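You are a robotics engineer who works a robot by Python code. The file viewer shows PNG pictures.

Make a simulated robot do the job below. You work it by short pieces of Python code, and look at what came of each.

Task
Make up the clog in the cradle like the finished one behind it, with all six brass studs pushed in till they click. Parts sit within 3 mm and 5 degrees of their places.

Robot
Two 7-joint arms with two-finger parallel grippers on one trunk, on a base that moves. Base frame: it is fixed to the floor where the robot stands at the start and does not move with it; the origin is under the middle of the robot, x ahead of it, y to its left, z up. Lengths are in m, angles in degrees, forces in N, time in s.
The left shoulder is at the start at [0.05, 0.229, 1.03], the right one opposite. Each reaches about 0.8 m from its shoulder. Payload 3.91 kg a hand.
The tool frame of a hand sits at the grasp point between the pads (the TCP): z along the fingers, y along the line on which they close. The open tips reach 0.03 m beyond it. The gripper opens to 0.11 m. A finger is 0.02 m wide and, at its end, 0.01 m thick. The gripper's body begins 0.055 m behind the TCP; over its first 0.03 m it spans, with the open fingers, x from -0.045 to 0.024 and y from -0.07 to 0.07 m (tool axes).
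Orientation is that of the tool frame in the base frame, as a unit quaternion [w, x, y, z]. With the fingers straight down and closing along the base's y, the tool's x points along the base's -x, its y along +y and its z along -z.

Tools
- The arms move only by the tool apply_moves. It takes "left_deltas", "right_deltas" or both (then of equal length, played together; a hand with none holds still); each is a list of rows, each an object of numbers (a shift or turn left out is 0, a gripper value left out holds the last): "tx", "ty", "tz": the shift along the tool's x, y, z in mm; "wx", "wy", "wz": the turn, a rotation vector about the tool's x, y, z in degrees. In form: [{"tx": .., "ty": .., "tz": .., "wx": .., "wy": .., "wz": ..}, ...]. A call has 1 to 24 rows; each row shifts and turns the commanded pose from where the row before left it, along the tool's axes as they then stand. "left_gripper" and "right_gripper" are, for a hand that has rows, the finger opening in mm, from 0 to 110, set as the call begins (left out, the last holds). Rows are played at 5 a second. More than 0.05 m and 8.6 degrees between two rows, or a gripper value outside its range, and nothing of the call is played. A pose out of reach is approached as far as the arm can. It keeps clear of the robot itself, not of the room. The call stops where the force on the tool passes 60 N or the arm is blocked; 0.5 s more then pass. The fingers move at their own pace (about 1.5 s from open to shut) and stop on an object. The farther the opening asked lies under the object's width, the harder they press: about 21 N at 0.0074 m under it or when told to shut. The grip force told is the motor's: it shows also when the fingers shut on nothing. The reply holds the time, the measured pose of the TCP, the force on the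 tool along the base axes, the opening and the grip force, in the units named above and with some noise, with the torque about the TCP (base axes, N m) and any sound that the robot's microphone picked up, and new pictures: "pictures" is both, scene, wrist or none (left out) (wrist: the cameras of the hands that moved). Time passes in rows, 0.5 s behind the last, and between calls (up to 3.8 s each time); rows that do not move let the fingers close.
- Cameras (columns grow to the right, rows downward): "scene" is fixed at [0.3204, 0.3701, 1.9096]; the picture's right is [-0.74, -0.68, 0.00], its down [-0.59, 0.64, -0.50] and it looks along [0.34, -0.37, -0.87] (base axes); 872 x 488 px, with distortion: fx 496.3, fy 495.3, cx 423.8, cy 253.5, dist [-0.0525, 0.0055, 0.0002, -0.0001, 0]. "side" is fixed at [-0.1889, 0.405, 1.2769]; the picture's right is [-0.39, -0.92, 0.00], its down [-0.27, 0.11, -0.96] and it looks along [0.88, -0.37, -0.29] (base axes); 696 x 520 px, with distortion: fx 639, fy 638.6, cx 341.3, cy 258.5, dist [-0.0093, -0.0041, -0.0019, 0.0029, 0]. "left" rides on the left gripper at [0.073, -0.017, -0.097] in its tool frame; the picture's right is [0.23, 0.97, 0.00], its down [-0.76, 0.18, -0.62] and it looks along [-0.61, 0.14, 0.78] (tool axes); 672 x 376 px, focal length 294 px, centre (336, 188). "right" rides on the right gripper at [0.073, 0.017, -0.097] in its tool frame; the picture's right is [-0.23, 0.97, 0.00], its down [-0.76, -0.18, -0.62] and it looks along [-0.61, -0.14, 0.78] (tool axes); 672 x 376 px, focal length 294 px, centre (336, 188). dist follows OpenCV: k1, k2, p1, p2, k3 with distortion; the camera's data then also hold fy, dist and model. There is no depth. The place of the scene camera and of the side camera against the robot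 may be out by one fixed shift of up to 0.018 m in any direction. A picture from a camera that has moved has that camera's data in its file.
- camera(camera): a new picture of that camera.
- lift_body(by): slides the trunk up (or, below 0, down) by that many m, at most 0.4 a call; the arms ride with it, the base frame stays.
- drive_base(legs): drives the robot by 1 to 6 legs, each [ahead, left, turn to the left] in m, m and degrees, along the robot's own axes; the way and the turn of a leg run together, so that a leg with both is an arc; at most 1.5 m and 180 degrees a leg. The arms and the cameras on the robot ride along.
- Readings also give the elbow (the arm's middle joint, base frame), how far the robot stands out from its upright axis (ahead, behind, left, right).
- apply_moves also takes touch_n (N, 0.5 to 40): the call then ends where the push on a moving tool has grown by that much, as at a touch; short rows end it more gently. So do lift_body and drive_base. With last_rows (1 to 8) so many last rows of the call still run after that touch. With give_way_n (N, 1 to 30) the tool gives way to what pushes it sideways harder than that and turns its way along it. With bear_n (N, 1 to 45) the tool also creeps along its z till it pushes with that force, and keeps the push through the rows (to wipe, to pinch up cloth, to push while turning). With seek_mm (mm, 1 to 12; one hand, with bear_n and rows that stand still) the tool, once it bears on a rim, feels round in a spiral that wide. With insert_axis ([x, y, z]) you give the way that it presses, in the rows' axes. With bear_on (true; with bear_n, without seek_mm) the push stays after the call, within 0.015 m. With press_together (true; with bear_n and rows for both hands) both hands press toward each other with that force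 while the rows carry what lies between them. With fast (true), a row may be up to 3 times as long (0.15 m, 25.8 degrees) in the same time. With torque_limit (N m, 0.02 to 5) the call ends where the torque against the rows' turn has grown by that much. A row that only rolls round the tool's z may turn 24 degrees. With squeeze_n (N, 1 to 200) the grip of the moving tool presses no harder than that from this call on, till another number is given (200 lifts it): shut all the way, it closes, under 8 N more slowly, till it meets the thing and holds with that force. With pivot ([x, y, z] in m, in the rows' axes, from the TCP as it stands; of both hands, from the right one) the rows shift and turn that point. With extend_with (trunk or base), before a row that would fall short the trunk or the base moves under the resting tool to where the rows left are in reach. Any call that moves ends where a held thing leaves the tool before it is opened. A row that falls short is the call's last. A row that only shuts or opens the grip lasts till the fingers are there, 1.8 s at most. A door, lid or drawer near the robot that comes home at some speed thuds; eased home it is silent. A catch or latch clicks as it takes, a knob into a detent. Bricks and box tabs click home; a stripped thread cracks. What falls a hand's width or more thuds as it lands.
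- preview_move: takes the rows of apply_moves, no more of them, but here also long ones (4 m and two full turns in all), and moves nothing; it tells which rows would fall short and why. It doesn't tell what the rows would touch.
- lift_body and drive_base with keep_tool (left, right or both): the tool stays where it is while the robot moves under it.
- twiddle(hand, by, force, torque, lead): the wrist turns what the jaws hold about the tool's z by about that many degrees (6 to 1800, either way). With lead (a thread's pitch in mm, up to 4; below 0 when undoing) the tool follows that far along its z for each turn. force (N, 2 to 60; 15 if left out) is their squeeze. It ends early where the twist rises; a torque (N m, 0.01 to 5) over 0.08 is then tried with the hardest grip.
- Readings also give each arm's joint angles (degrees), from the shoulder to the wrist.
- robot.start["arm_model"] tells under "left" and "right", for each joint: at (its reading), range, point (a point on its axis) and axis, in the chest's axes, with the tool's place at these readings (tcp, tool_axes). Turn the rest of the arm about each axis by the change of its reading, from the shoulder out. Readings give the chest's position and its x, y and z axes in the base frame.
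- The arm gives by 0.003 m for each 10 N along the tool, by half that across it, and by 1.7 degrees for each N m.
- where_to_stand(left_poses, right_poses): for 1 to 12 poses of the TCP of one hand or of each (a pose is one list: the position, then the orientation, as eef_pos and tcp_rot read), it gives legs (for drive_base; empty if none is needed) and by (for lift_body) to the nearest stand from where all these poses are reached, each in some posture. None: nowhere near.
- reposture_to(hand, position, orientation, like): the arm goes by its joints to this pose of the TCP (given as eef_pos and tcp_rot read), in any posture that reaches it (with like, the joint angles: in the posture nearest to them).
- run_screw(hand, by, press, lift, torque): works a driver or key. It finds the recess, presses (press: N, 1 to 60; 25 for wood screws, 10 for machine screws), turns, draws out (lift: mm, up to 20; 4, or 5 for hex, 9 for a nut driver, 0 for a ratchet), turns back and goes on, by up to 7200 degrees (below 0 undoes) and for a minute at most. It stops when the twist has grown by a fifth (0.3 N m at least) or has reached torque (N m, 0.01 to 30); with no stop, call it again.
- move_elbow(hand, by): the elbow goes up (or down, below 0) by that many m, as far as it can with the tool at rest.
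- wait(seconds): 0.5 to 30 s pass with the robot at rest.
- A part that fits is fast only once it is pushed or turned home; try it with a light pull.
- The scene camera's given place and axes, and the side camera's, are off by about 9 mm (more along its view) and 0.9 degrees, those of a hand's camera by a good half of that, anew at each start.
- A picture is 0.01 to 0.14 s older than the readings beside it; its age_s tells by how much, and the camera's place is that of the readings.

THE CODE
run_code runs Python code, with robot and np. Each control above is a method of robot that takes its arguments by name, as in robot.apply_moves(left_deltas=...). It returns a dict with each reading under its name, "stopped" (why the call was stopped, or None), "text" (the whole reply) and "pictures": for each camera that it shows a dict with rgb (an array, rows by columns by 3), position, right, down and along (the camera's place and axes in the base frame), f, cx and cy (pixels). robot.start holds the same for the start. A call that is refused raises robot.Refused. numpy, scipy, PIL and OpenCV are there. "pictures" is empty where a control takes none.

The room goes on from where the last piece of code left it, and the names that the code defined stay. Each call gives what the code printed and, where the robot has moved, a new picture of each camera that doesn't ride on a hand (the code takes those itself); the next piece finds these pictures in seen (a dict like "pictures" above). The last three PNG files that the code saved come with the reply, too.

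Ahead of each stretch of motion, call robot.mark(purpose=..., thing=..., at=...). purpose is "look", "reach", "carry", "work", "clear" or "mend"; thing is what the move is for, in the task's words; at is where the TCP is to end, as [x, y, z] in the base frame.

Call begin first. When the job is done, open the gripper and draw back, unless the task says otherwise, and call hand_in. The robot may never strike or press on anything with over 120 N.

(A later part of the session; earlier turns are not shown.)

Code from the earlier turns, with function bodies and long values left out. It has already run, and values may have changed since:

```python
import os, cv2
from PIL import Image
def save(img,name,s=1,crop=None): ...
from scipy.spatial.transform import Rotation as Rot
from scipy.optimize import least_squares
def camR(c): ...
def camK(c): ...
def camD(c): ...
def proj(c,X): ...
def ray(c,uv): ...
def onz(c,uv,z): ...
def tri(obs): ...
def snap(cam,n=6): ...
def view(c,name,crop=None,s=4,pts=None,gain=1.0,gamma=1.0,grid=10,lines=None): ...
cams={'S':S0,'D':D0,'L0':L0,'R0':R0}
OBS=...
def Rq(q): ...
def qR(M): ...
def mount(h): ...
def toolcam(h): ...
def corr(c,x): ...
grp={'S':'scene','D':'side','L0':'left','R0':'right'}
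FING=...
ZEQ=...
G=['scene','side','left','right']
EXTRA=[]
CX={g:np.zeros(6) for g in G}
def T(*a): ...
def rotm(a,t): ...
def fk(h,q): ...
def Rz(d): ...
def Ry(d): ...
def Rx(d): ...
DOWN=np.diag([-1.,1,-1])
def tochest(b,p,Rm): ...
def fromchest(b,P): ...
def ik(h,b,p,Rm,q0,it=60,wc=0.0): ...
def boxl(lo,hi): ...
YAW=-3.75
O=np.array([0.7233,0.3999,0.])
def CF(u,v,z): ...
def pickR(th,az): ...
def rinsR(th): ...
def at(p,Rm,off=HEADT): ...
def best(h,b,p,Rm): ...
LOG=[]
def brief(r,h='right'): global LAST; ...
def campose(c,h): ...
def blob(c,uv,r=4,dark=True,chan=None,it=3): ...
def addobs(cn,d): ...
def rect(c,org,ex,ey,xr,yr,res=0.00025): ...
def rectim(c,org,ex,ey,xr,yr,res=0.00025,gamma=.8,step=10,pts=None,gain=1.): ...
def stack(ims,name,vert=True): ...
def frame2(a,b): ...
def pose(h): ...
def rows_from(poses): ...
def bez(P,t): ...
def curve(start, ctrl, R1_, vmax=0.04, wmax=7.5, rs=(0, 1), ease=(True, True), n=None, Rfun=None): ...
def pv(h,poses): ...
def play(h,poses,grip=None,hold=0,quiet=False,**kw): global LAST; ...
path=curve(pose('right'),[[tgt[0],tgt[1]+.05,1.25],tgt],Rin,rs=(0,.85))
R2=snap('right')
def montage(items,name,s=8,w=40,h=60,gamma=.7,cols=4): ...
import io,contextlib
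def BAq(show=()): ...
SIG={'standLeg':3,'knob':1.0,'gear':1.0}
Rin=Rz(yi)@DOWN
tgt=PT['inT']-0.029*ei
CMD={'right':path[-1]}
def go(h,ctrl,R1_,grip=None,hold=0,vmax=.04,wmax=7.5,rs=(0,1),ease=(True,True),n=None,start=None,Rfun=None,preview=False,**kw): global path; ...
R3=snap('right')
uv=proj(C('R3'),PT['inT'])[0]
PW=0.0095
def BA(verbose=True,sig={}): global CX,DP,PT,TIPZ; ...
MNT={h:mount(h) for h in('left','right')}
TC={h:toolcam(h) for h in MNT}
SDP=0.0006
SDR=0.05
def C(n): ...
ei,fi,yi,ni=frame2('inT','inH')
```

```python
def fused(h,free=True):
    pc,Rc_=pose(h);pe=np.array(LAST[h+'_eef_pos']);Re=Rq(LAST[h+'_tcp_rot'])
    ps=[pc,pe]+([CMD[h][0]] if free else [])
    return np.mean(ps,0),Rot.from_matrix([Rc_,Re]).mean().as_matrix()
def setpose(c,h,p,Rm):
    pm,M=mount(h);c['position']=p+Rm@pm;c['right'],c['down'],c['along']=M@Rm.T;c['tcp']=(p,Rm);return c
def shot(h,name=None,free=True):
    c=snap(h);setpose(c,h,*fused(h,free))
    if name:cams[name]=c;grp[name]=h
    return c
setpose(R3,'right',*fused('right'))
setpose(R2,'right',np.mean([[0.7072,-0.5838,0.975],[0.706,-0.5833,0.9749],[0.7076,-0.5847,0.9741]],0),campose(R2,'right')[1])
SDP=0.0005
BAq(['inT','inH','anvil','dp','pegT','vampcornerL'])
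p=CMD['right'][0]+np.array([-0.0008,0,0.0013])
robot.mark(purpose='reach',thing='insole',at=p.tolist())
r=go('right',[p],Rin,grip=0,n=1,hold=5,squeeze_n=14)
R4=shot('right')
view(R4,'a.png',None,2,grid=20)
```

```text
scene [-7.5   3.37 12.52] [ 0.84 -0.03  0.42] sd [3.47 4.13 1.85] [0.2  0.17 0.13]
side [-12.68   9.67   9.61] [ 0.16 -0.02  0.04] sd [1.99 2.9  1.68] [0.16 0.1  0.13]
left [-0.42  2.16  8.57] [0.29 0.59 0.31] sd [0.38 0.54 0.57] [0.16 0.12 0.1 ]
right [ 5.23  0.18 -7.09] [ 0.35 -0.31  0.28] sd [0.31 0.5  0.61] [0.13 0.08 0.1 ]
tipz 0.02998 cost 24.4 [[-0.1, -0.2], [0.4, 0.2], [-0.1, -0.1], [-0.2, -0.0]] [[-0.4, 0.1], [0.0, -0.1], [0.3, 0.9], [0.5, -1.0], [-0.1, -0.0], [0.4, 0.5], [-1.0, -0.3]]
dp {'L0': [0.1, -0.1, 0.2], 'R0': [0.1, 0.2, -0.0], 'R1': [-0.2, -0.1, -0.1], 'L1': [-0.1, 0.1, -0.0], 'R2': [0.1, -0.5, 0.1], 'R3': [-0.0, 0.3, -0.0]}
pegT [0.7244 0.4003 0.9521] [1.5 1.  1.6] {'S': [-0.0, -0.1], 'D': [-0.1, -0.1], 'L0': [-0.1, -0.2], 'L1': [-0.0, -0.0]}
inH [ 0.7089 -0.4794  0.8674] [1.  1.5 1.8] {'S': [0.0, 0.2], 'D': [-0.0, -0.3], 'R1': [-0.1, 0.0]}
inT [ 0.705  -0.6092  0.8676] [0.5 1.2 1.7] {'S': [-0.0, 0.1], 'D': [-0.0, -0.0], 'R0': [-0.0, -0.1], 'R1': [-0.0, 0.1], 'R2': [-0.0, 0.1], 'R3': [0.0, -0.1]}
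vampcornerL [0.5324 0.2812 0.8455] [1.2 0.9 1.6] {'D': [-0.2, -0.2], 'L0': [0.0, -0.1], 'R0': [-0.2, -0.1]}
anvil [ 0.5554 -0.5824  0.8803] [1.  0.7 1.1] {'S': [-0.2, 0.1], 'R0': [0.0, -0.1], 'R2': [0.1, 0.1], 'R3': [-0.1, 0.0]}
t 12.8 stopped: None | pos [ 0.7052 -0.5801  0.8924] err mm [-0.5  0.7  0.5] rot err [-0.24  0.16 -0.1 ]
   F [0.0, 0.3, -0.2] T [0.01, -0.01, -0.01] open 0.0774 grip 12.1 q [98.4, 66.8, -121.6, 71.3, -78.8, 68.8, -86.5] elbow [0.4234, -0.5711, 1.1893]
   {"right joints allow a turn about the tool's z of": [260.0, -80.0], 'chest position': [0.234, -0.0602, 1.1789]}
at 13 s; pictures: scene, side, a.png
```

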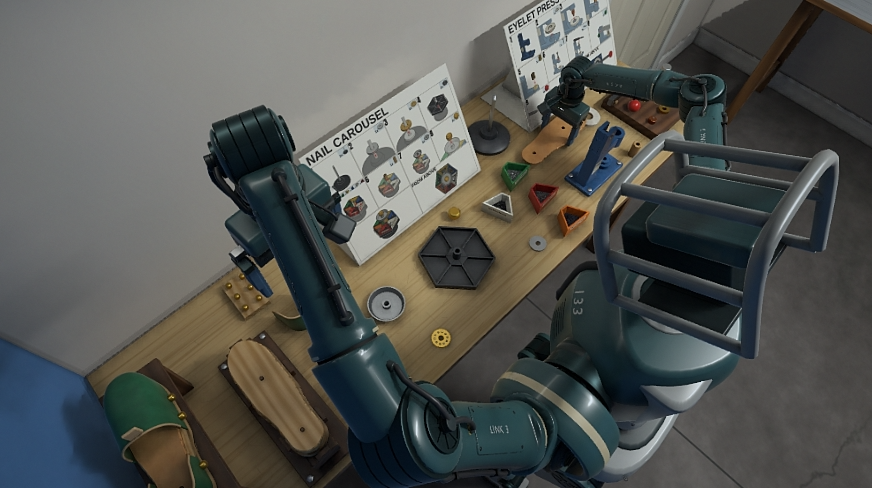

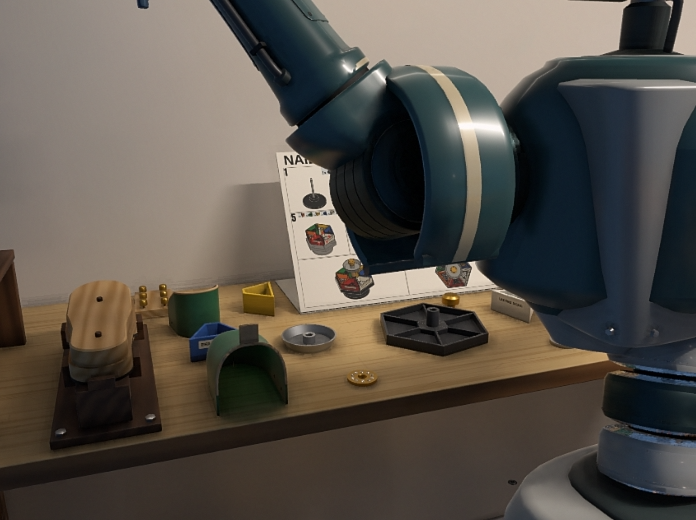

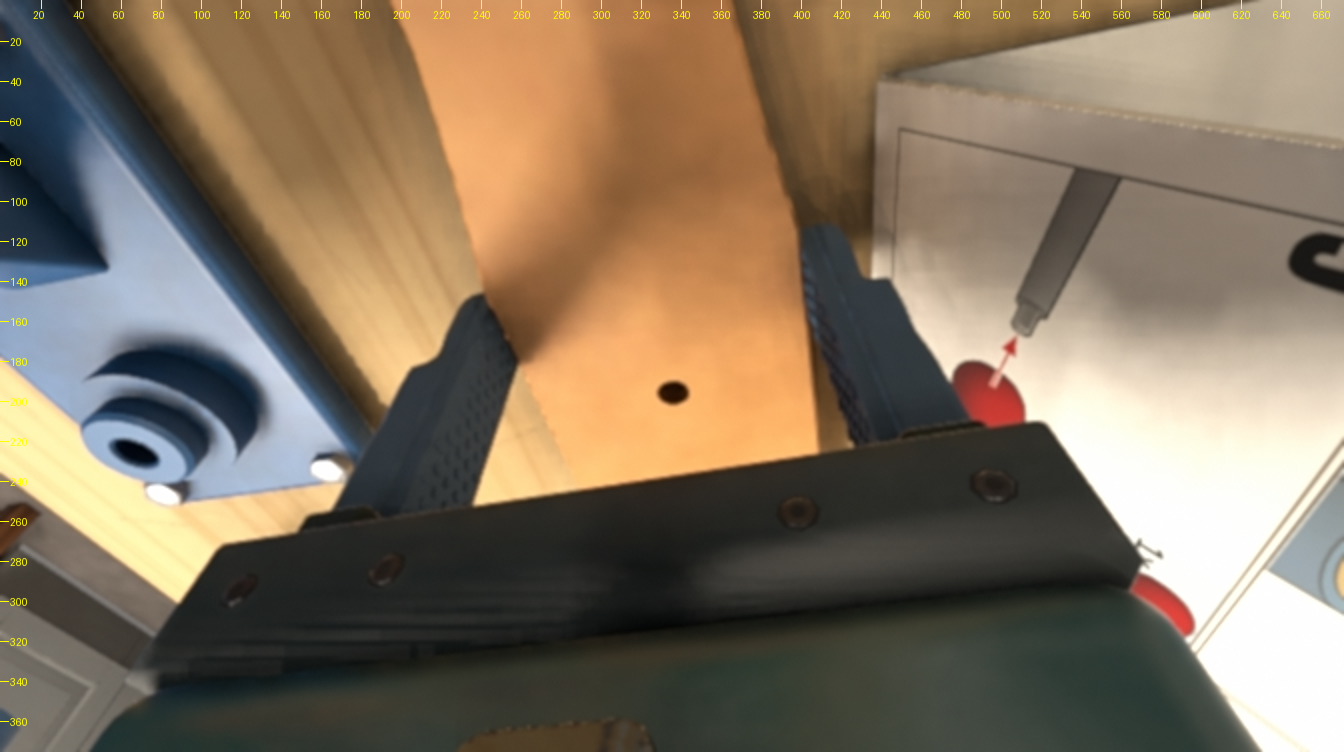

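```python
def updclog():
    global YAW,O,U,V
    U,V,YAW,n=frame2('pegT','pegH');O=PT['pegT']*[1,1,0];print('clog',O,YAW,n)
updclog()
def handcam(h,p,Rm): return corr(setpose(dict(TC[h]),h,np.array(p),Rm),CX[h])
way=CF(-.115,-.135,1.06);Rw=Rz(YAW)@DOWN
hc=handcam('right',way,Rw)
view(R4,'a.png',None,2,grid=20,pts=proj(hc,[PT['pegT'],PT['pegH'],PT['hRT'],CF(-.02,-.041,.937),CF(-.11,-.032,.937),PT['boltC']]))
B1=np.array([0.235,-0.06,0]);B2=np.array([0.26,0.07,42.])
carry=Rz(-B2[2])@(way-[B2[0],B2[1],0])+[B1[0],B1[1],0];Rcar=Rz(-B2[2])@Rw;print(carry)
p=CMD['right'][0]
go('right',[[p[0],p[1],1.10],[0.70,-0.45,1.11],carry],Rcar,rs=(.35,1),vmax=.035,preview=True)
print(np.array([x[0] for x in path]))
def leg(b0,b1):
    th=np.radians(b1[2]-b0[2]);d=(Rz(-b0[2])@np.r_[b1[0]-b0[0],b1[1]-b0[1],0])[:2]
    if abs(th)>1e-4:
        Vm=np.array([[np.sin(th),-(1-np.cos(th))],[1-np.cos(th),np.sin(th)]])/th;d=np.linalg.solve(Vm,d)
    return [float(d[0]),float(d[1]),float(b1[2]-b0[2])]
print(leg(B1,B2))
```

```text
clog [0.7244 0.4003 0.    ] -3.6724526020314894 0.13024533150779177
[ 0.6242 -0.1373  1.06  ]
19 rows; every row is in reach
[[ 0.7057 -0.5808  0.8919]
 [ 0.7057 -0.5807  0.9021]
 [ 0.7056 -0.5796  0.9242]
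 [ 0.7053 -0.5752  0.958 ]
 [ 0.7046 -0.566   0.9908]
 [ 0.7031 -0.5504  1.021 ]
 [ 0.7005 -0.5276  1.046 ]
 [ 0.6967 -0.499   1.064 ]
 [ 0.692  -0.4673  1.0753]
 [ 0.6866 -0.4342  1.0817]
 [ 0.6808 -0.4008  1.0845]
 [ 0.6745 -0.3673  1.085 ]
 [ 0.668  -0.3338  1.0838]
 [ 0.6612 -0.3005  1.0814]
 [ 0.6541 -0.2673  1.0781]
 [ 0.6469 -0.2343  1.0742]
 [ 0.6394 -0.2013  1.0697]
 [ 0.6317 -0.1685  1.0649]
 [ 0.6266 -0.1472  1.0616]
 [ 0.6242 -0.1373  1.06  ]]
[0.07151786385991357, 0.11496297288546524, 42.0]
at 13 s; pictures: scene, side, a.png
```

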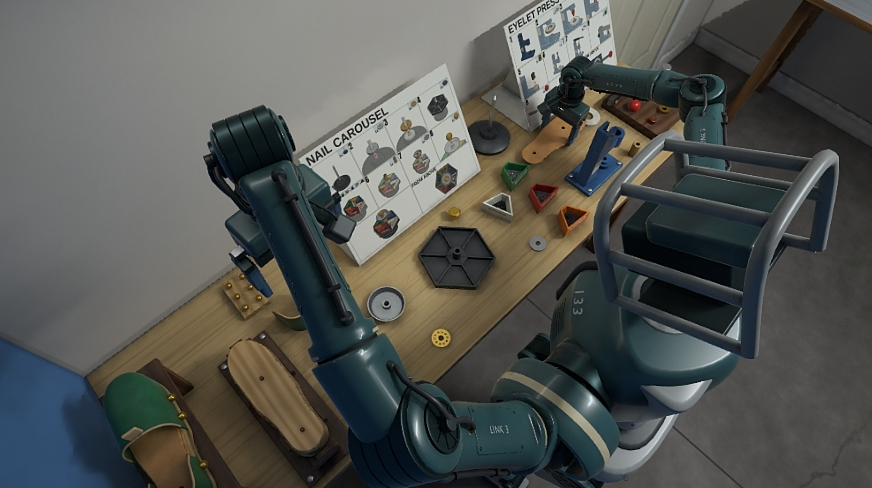

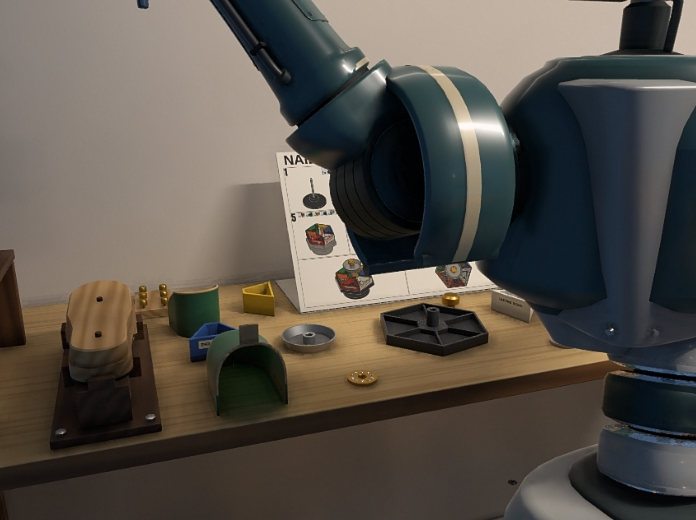

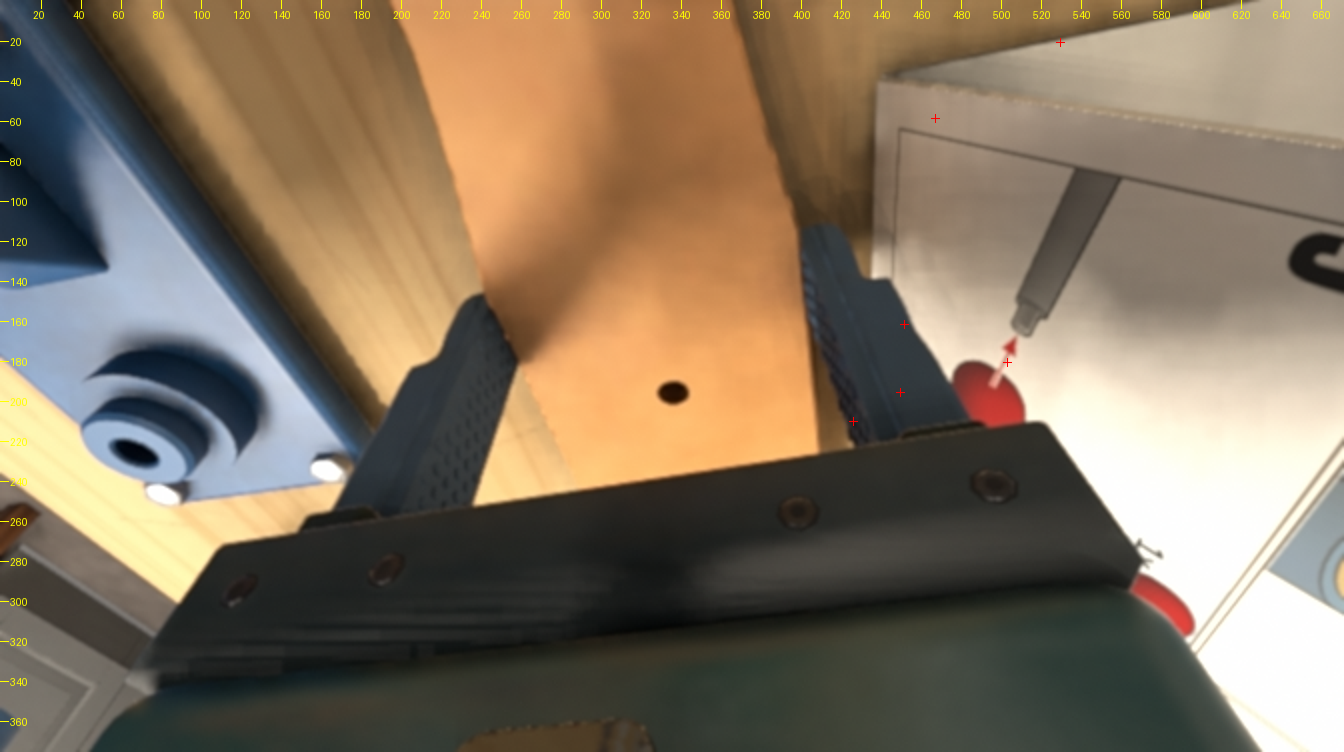

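```python
way=CF(-.115,-.165,1.045)
carry=Rz(-B2[2])@(way-[B2[0],B2[1],0])+[B1[0],B1[1],0];print(carry)
p=CMD['right'][0]
robot.mark(purpose='carry',thing='insole',at=CF(-.029,0,0.978).tolist())
r=go('right',[[p[0],p[1],1.10],[0.70,-0.45,1.11],carry],Rcar,rs=(.35,1),vmax=.035)
R5=snap('right');print('hole',blob(R4,(336,195.5),r=13),blob(R5,(336,195.5),r=13),blob(R5,(336,195.5),r=13,dark=False))
view(R5,'a.png',None,1.5,grid=20)
```

```text
[ 0.6028 -0.1583  1.045 ]
t 17.0 stopped: None | pos [ 0.6005 -0.1584  1.0442] err mm [-2.3 -0.1 -0.8] rot err [ 0.1   0.25 -0.14]
   F [0.3, 1.0, -0.7] T [-0.04, -0.02, -0.02] open 0.0774 grip 11.6 q [114.9, 34.1, -106.2, 118.4, -72.3, 79.1, -54.5] elbow [0.532, -0.4474, 1.2866]
   {"right joints allow a turn about the tool's z of": [250.0, -120.0], 'chest position': [0.234, -0.0602, 1.1791]}
hole (336.22, 195.91) (335.93, 198.07) (341.38, 215.23)
at 17 s; pictures: scene, side, a.png
```

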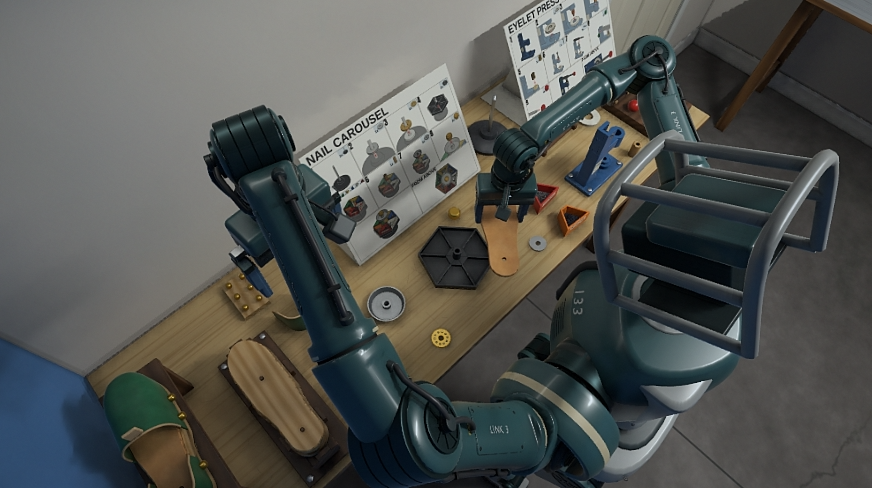

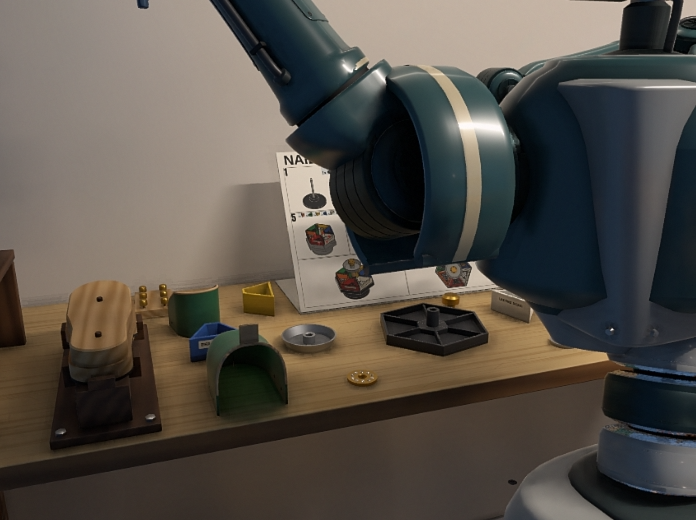

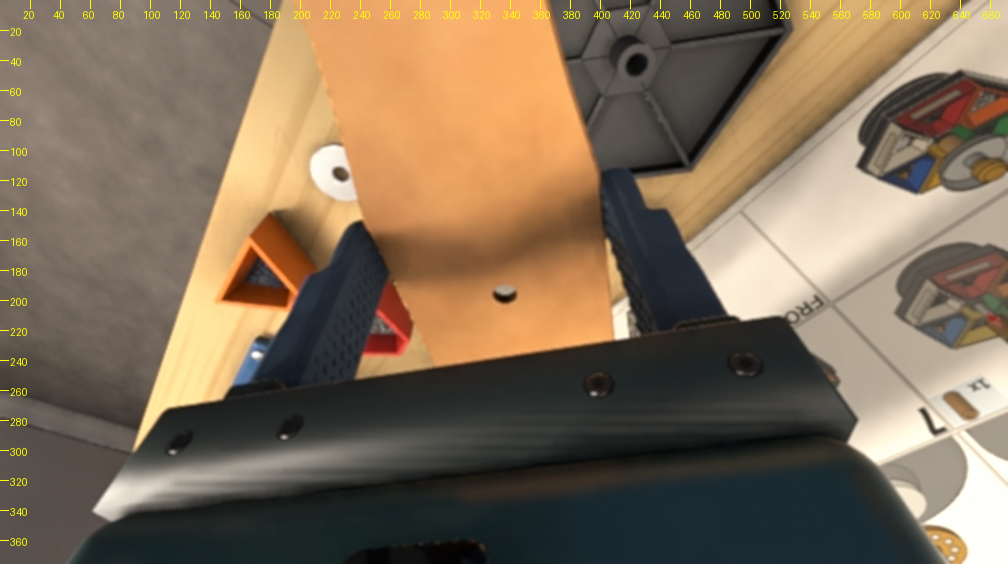

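```python
setpose(R5,'right',*fused('right'));cams['R5']=R5;grp['R5']='right'
def drive(b0,b1):
    global LAST
    r=robot.drive_base(legs=[leg(b0,b1)]);brief(r,'both')
    for h in CMD:
        p,Rm=CMD[h];Rb=Rz(b1[2]-b0[2])
        CMD[h]=(Rb@(p-[b0[0],b0[1],0])+[b1[0],b1[1],0],Rb@Rm);print(h,'expected',CMD[h][0],np.round(qR(CMD[h][1]),4),'cam',pose(h)[0])
    return r
r=drive(B1,B2)
R6=shot('right','R6',free=False);S2=snap('scene');D2=snap('side')
view(R6,'a.png',None,2,grid=20,pts=proj(C('R6'),[PT[k] for k in('pegT','pegH','hRT','boltA','boltC','vampcornerR')]))
```

```text
t 19.6 stopped: None
   left_eef_pos [0.3644, 0.5784, 1.3626]
   left_tcp_rot [-0.001, -0.354, 0.935, 0.0]
   left_force [0.8, 0.3, 0.1]
   left_torque [0.02, 0.0, 0.01]
   left_opening 0.1101
   left_finger_force 0.1
   left_joint angles [-20.0, 146.3, 42.1, 67.1, 137.9, -113.1, 18.9]
   left_elbow [0.1214, 0.4577, 1.4234]
   right_eef_pos [0.6012, 0.2331, 1.0429]
   right_tcp_rot [0.0, 0.039, 0.999, 0.001]
   right_force [-0.5, -0.4, 0.1]
   right_torque [0.03, 0.0, -0.01]
   right_opening 0.0774
   right_finger_force 12.3
   right_joint angles [115.0, 34.2, -106.3, 118.8, -72.7, 78.9, -54.1]
   right_elbow [0.7374, -0.0275, 1.287]
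   robot x, y, heading [0.2637, 0.0656, 41.3]
   chest position [0.2612, 0.0661, 1.1776]
right expected [0.5991 0.2431 1.045 ] [-0.      0.032   0.9995 -0.    ] cam [0.6034 0.2351 1.0441]
at 20 s; pictures: scene, side, a.png
```

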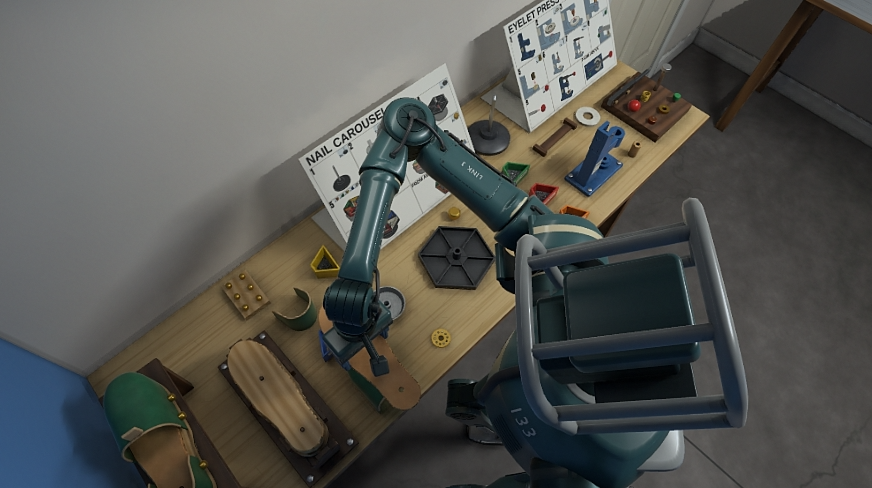

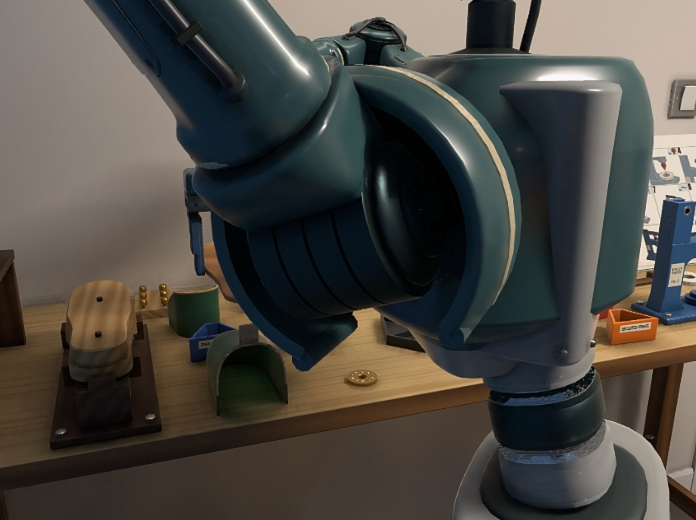

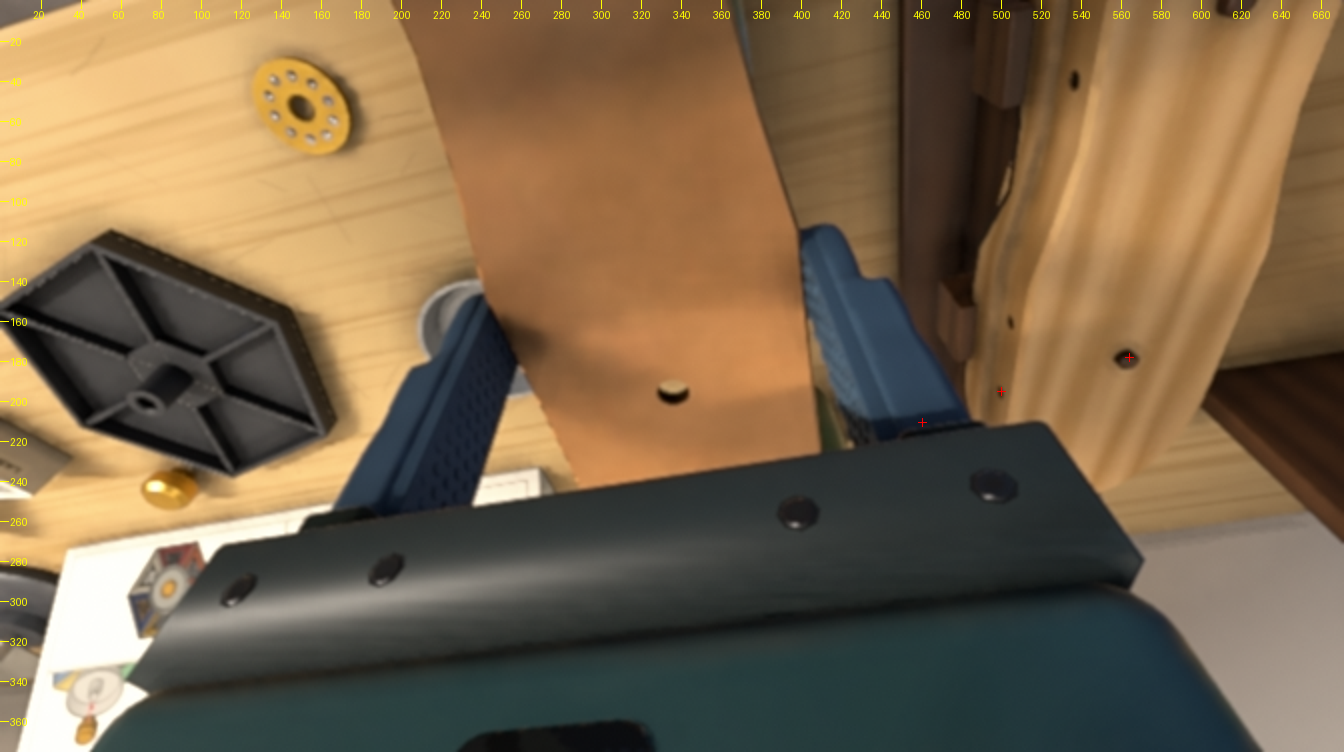

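```python
print(LAST['chest axes'],LOG[-2]['chest axes'])
montage([(R6,(536,40)),(R6,(503,178)),(R6,(563,178)),(R6,(615,20))],'a.png',s=8,w=44,h=64,gamma=.8)
montage([(R6,(150,53)),(R6,(73,200)),(R6,(336,195)),(R4,(336,195)),(R5,(422,40)),(R5,(226,115)),(R5,(336,195)),(R6,(84,244))],'b.png',s=8,w=44,h=44,gamma=.9)
view(S2,'c.png',(280,270,450,430),6.5,gamma=.7)
```

```text
[[0.7496, 0.6619, -0.0002], [-0.6619, 0.7496, -0.0003], [-0.0001, 0.0003, 1.0]] [[1.0, 0.0025, 0.0], [-0.0025, 1.0, -0.0001], [0.0, 0.0001, 1.0]]
at 20 s; pictures: a.png, b.png, c.png
```

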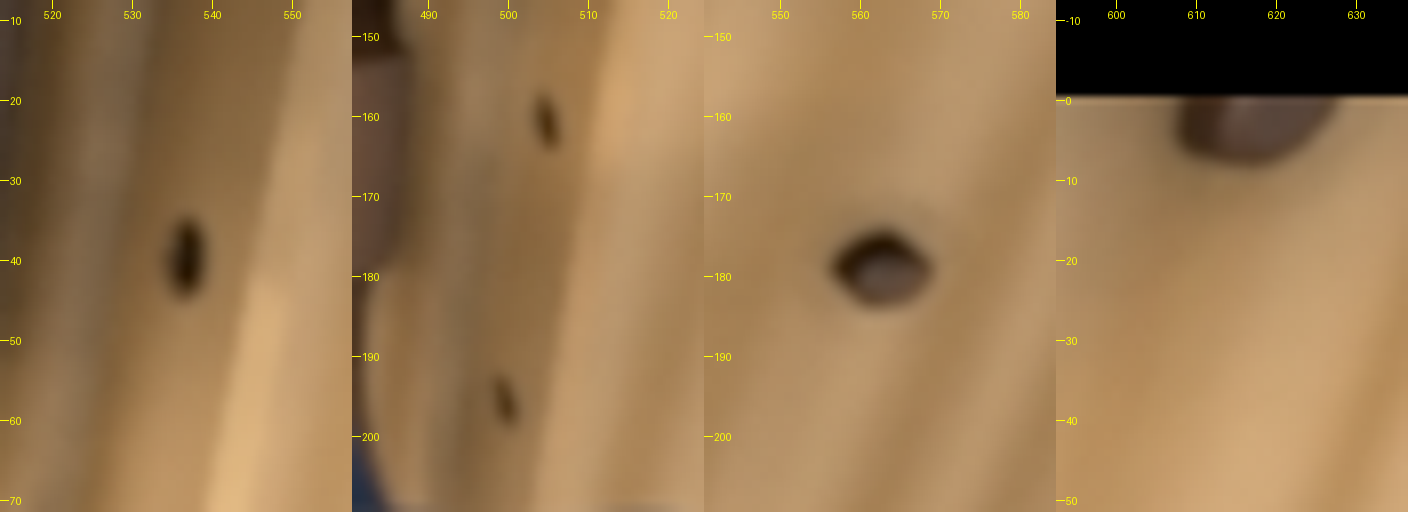

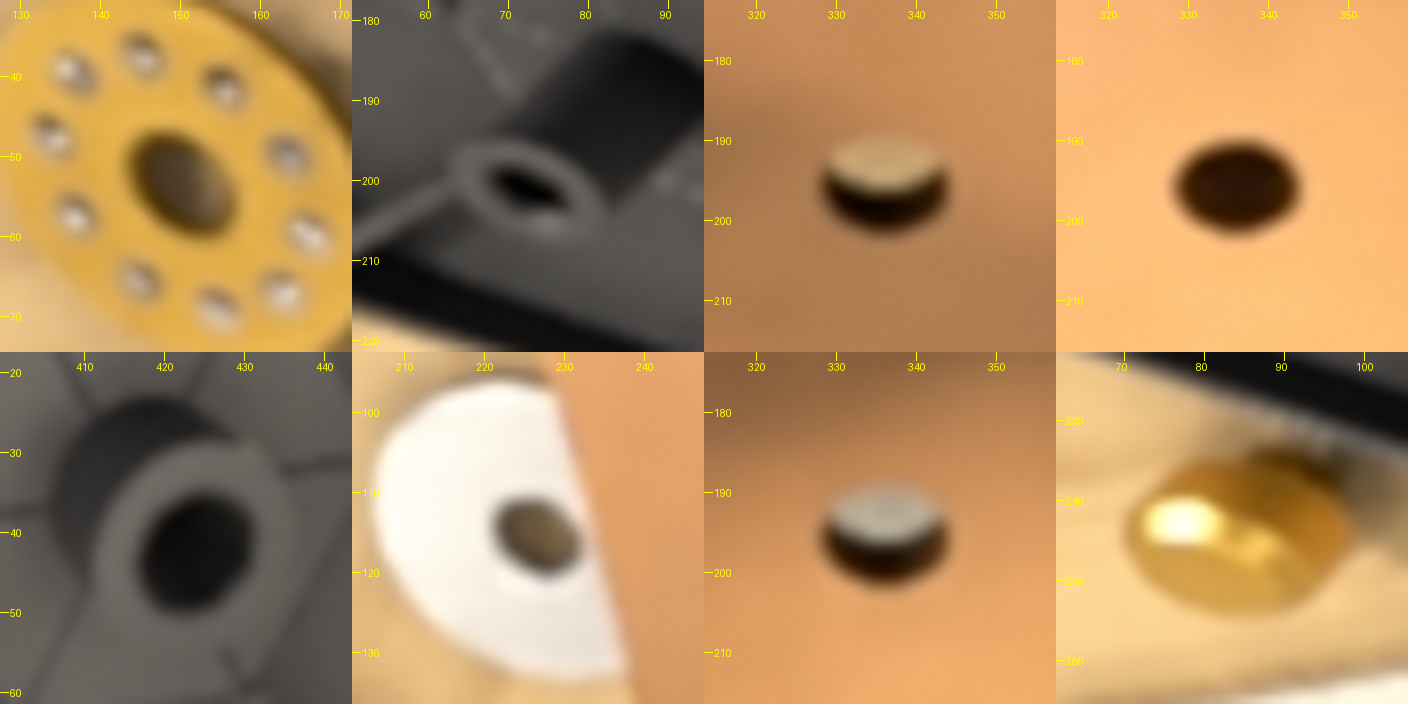

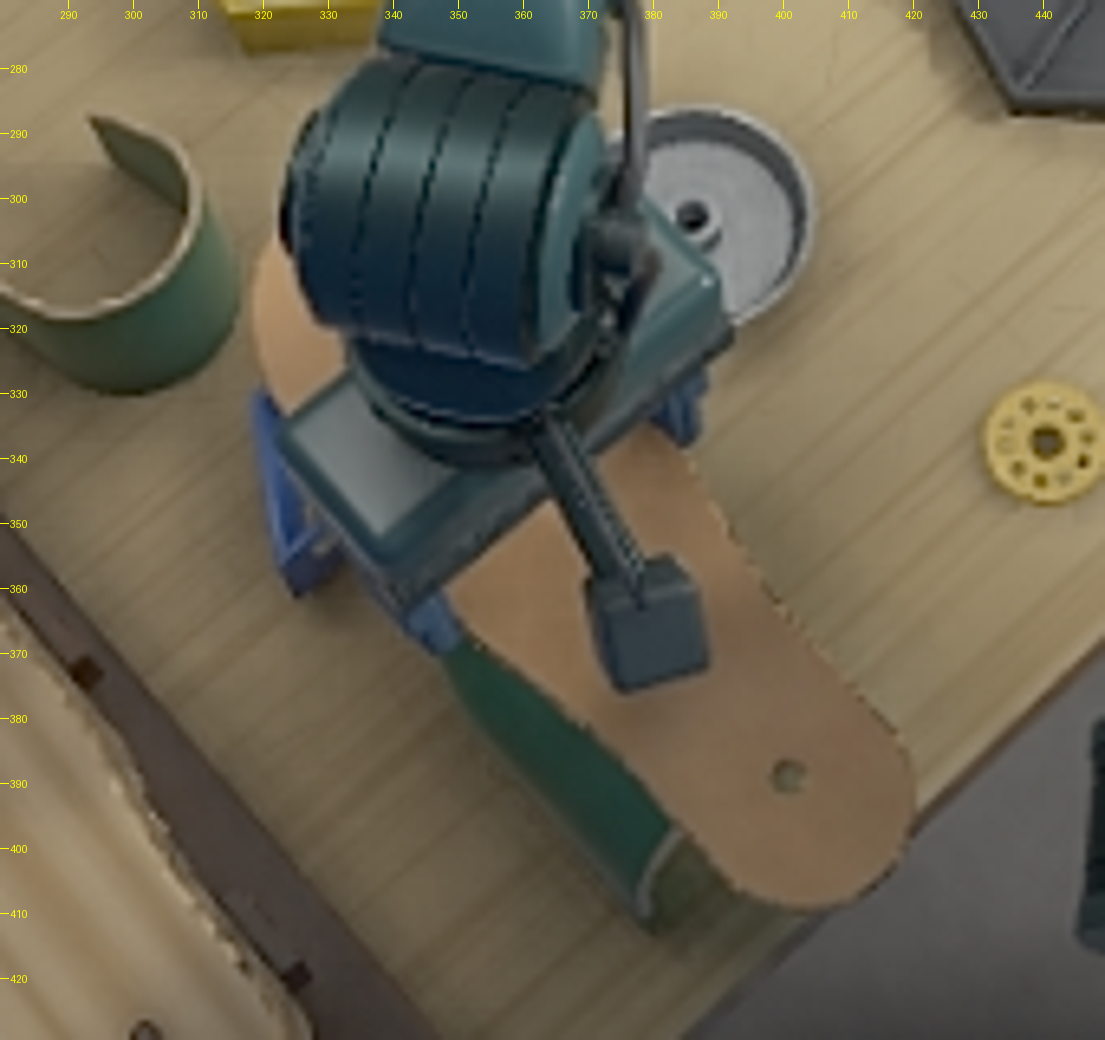

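```python
addobs('R6',{'pegT':(562.7,179.3),'hRT':blob(R6,(499.6,195.7),r=5),'hRM':blob(R6,(504.8,160.7),r=5),'hRH':blob(R6,(537,39.7),r=7),'gear':(150.4,53.6),'hexhub':(73.2,201.6),'knob':(84.2,244.3)})
addobs('R5',{'hexhub':(423.9,42.6),'washer':(226.7,115.5)})
ZEQ.append(['hRT','hRM'])
BAq(['dp','pegT','pegH','hRT','hRM','gear','hexhub','washer','vampcornerL','vampcornerR','boltA','boltC','inT','s1r'])
updclog()
def toCF(X): return Rz(-YAW)@(np.array(X)-O)
for k in('hRT','hRM','pegH'):print(k,toCF(PT[k]))
def onplane(c,uv,p0,n):
    d=ray(c,uv);return c['position']+d*((np.array(p0)-c['position'])@n)/(d@n)
print('hRH',toCF(onz(C('R6'),OBS['hRH']['R6'],PT['hRM'][2])))
tcR=corr(TC['right'],CX['right'])
print('hole in hand',onz(tcR,(336.2,195.9),0.0245),onplane(tcR,(336.2,195.9),[0,0,0],np.array([0,1.,0])))
stack([rectim(C('R6'),CF(0,0,0.9485),U,V,(-.14,.09),(-.07,.06),res=.0002),rectim(dict(tcR,rgb=R6['rgb']),[0,0,.0245],[-1,0,0],[0,1,0],(-.07,.07),(-.055,.055),res=.0002)],'a.png')
stack([rectim(C('R6'),CF(0,-.041,0),U,[0,0,1],(-.14,.06),(.90,.96),res=.0002),rectim(C('R0'),CF(0,-.041,0),U,[0,0,1],(-.14,.06),(.90,.96),res=.0002),rectim(C('R6'),CF(0,-.032,0),U,[0,0,1],(-.14,.06),(.90,.96),res=.0002)],'b.png')
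```

```text
scene [-6.96  3.51 12.53] [0.81 0.01 0.38] sd [3.3  4.06 1.73] [0.2  0.15 0.11]
side [-13.05  10.19  10.32] [ 0.11 -0.04  0.05] sd [1.85 2.69 1.49] [0.15 0.1  0.11]
left [-0.36  1.97  8.63] [0.37 0.62 0.32] sd [0.34 0.48 0.56] [0.13 0.1  0.1 ]
right [ 5.29 -0.02 -7.21] [ 0.43 -0.3   0.27] sd [0.29 0.47 0.59] [0.11 0.08 0.08]
tipz 0.02998 cost 27.1 [[-0.2, -0.2], [0.4, 0.2], [-0.0, -0.1], [-0.1, -0.0]] [[-0.4, 0.1], [0.0, -0.1], [0.2, 0.9], [0.4, -1.0], [-0.1, -0.0], [0.4, 0.5], [-1.2, -0.3]]
dp {'L0': [0.2, -0.2, 0.1], 'R0': [0.2, 0.2, -0.2], 'R1': [-0.2, -0.1, -0.1], 'L1': [-0.1, 0.1, -0.0], 'R2': [0.1, -0.5, 0.0], 'R3': [-0.0, 0.2, 0.0], 'R5': [-0.1, -0.2, 0.0], 'R6': [-0.2, 0.3, 0.2]}
boltA [0.5339 0.3618 0.861 ] [1.  0.8 1.3] {'S': [0.0, -0.2], 'D': [-0.1, -0.1], 'L0': [0.1, 0.2], 'R0': [-0.2, -0.4]}
boltC [0.8358 0.3424 0.8609] [1.5 0.9 1.4] {'S': [0.2, -0.2], 'L0': [0.2, 0.1], 'R0': [-0.3, 0.4], 'R1': [0.1, -0.3], 'L1': [0.3, 0.0]}
pegH [0.595  0.4085 0.9521] [1.2 0.9 1.3] {'S': [0.1, 0.1], 'D': [-0.1, 0.1], 'L0': [-0.3, 0.1]}
pegT [0.7253 0.4    0.952 ] [1.2 0.8 1.3] {'S': [-0.0, -0.3], 'D': [-0.0, -0.0], 'L0': [-0.2, -0.2], 'L1': [-0.2, 0.1], 'R6': [0.2, -0.1]}
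s1r [0.91   0.2909 0.8703] [1.6 0.9 1.6] {'S': [-0.1, 0.1], 'D': [0.3, -0.2], 'R1': [-0.0, 0.0], 'L1': [0.3, -0.0]}
inT [ 0.7051 -0.6089  0.8683] [0.5 1.1 1.5] {'S': [-0.0, 0.1], 'D': [0.0, 0.0], 'R0': [0.0, -0.1], 'R1': [-0.0, 0.0], 'R2': [-0.0, 0.1], 'R3': [0.0, -0.1]}
gear [0.549  0.0747 0.8505] [0.9 1.1 1.9] {'S': [-0.0, -0.0], 'D': [-0.6, -0.7], 'L0': [-0.2, -0.3], 'R0': [-0.7, -0.9], 'R6': [0.2, 0.1]}
vampcornerL [0.5329 0.2811 0.8457] [1.  0.8 1.3] {'D': [-0.2, -0.2], 'L0': [0.0, -0.1], 'R0': [-0.2, -0.1]}
vampcornerR [0.5275 0.1925 0.8457] [0.9 0.7 1.3] {'D': [-0.1, -0.3], 'L0': [0.2, -0.1], 'R0': [-0.3, -0.1]}
washer [ 0.5364 -0.2668  0.8528] [0.7 0.9 1.5] {'S': [0.2, 0.1], 'D': [-0.1, -0.1], 'R0': [0.2, -0.3], 'R5': [0.0, 0.2]}
hexhub [ 0.6564 -0.1006  0.8853] [0.6 0.5 1.2] {'S': [-0.0, 0.1], 'D': [-0.1, 0.3], 'L0': [-0.0, 0.3], 'R0': [0.2, 0.2], 'R1': [-0.0, 0.5], 'R5': [-0.1, -0.1], 'R6': [-0.3, -0.2]}
hRT [0.7423 0.3562 0.9389] [1.3 0.9 1.4] {'R0': [0.0, 0.0], 'R1': [-0.1, -0.1], 'R6': [0.0, 0.0]}
hRM [0.7029 0.3591 0.9389] [1.4 1.  1.5] {'R0': [0.0, -0.1], 'R6': [-0.0, 0.1]}
clog [0.7253 0.4    0.    ] -3.7528788714220513 0.1305964993584217
hRT [ 0.0198 -0.0425  0.9389]
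hRM [-0.0198 -0.0423  0.9389]
pegH [-0.1306 -0.      0.9521]
hRH [-0.1139 -0.0332  0.9389]
hole in hand [-0.0298 -0.0005  0.0245] [-0.0275  0.      0.0217]
at 20 s; pictures: a.png, b.png
```

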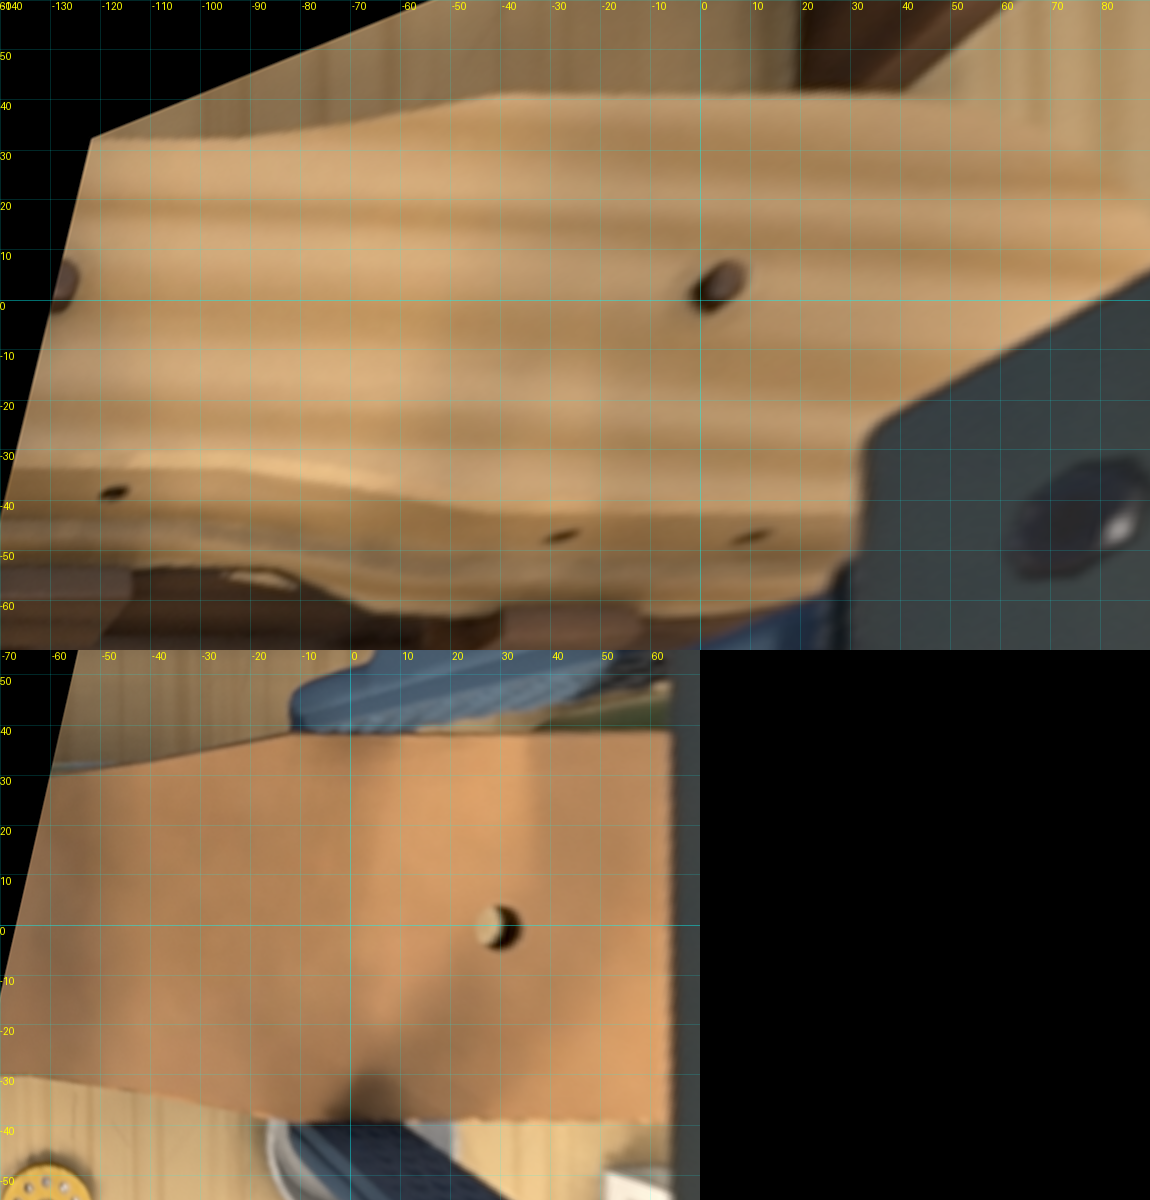

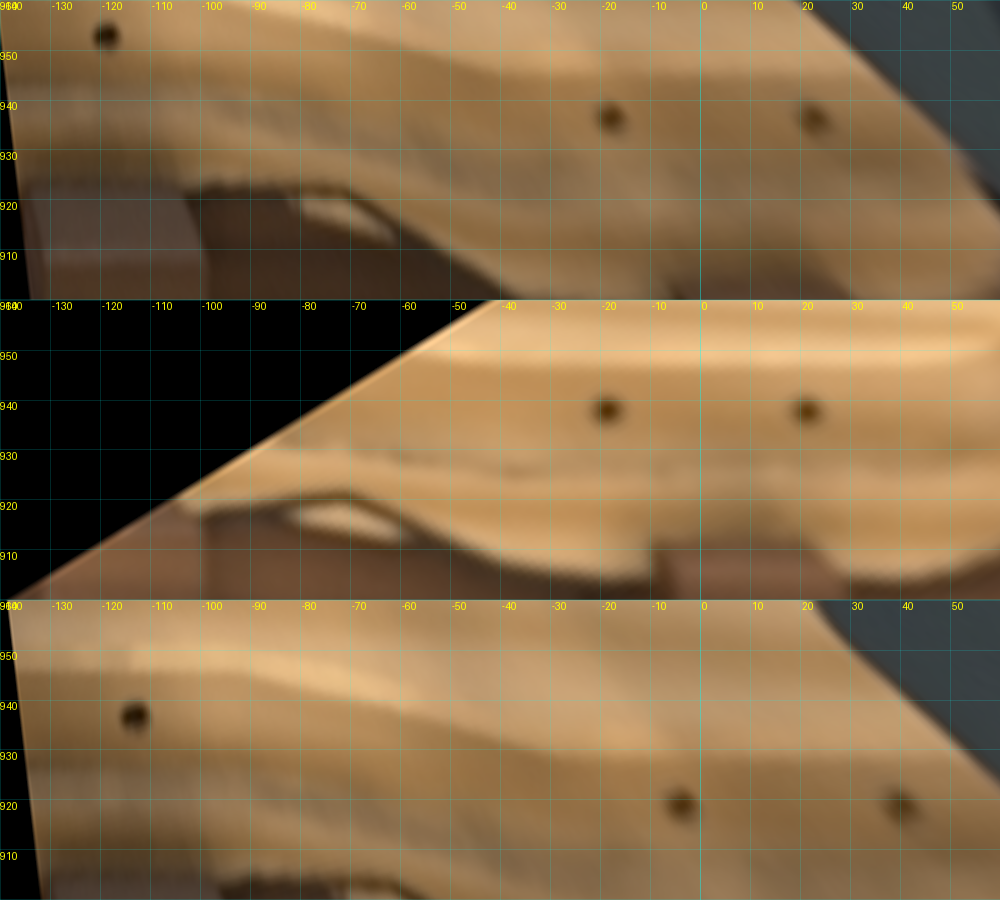

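```python
dy=41.445-0.143
pc=Rz(dy)@(carry-[0.2345,-0.0602,0])+[0.2612,0.0661,0];print(pc,fused('right',False)[0])
CMD['right']=((pc+fused('right',False)[0])/2,Rz(dy)@Rcar)
Rc0=Rz(YAW)@DOWN
tgt=CF(-.0293,0,0.992)
robot.mark(purpose='carry',thing='insole',at=CF(-.029,0,0.98).tolist())
r=go('right',[CF(-.035,-.01,1.045),tgt],Rc0,vmax=.028,hold=1)
print('reading',toCF(r['right_eef_pos']),'cam',toCF(pose('right')[0]))
R7=shot('right','R7');S3=snap('scene');D3=snap('side')
view(R7,'a.png',None,2,grid=20)
view(D3,'b.png',(30,230,190,400),6,gamma=.7)
view(S3,'c.png',(200,320,370,488),6,gamma=.7)
```

```text
[0.6026 0.2355 1.045 ] [0.6023 0.2341 1.0435]
t 22.0 stopped: None | pos [0.6954 0.4018 0.9932] err mm [-0.7 -0.1  1.2] rot err [ 0.26 -0.36 -0.14]
   F [0.0, 0.7, -1.5] T [-0.04, 0.0, 0.05] open 0.0774 grip 12.6 q [100.6, 10.0, -107.2, 67.0, -74.5, 80.2, -80.5] elbow [0.7017, 0.1034, 1.2277]
   {"right joints allow a turn about the tool's z of": [270.0, -90.0], 'chest position': [0.261, 0.0679, 1.1779]}
reading [-0.0312 -0.0003  0.9927] cam [-0.03   -0.0001  0.9932]
at 22 s; pictures: scene, side, a.png, b.png, c.png
```

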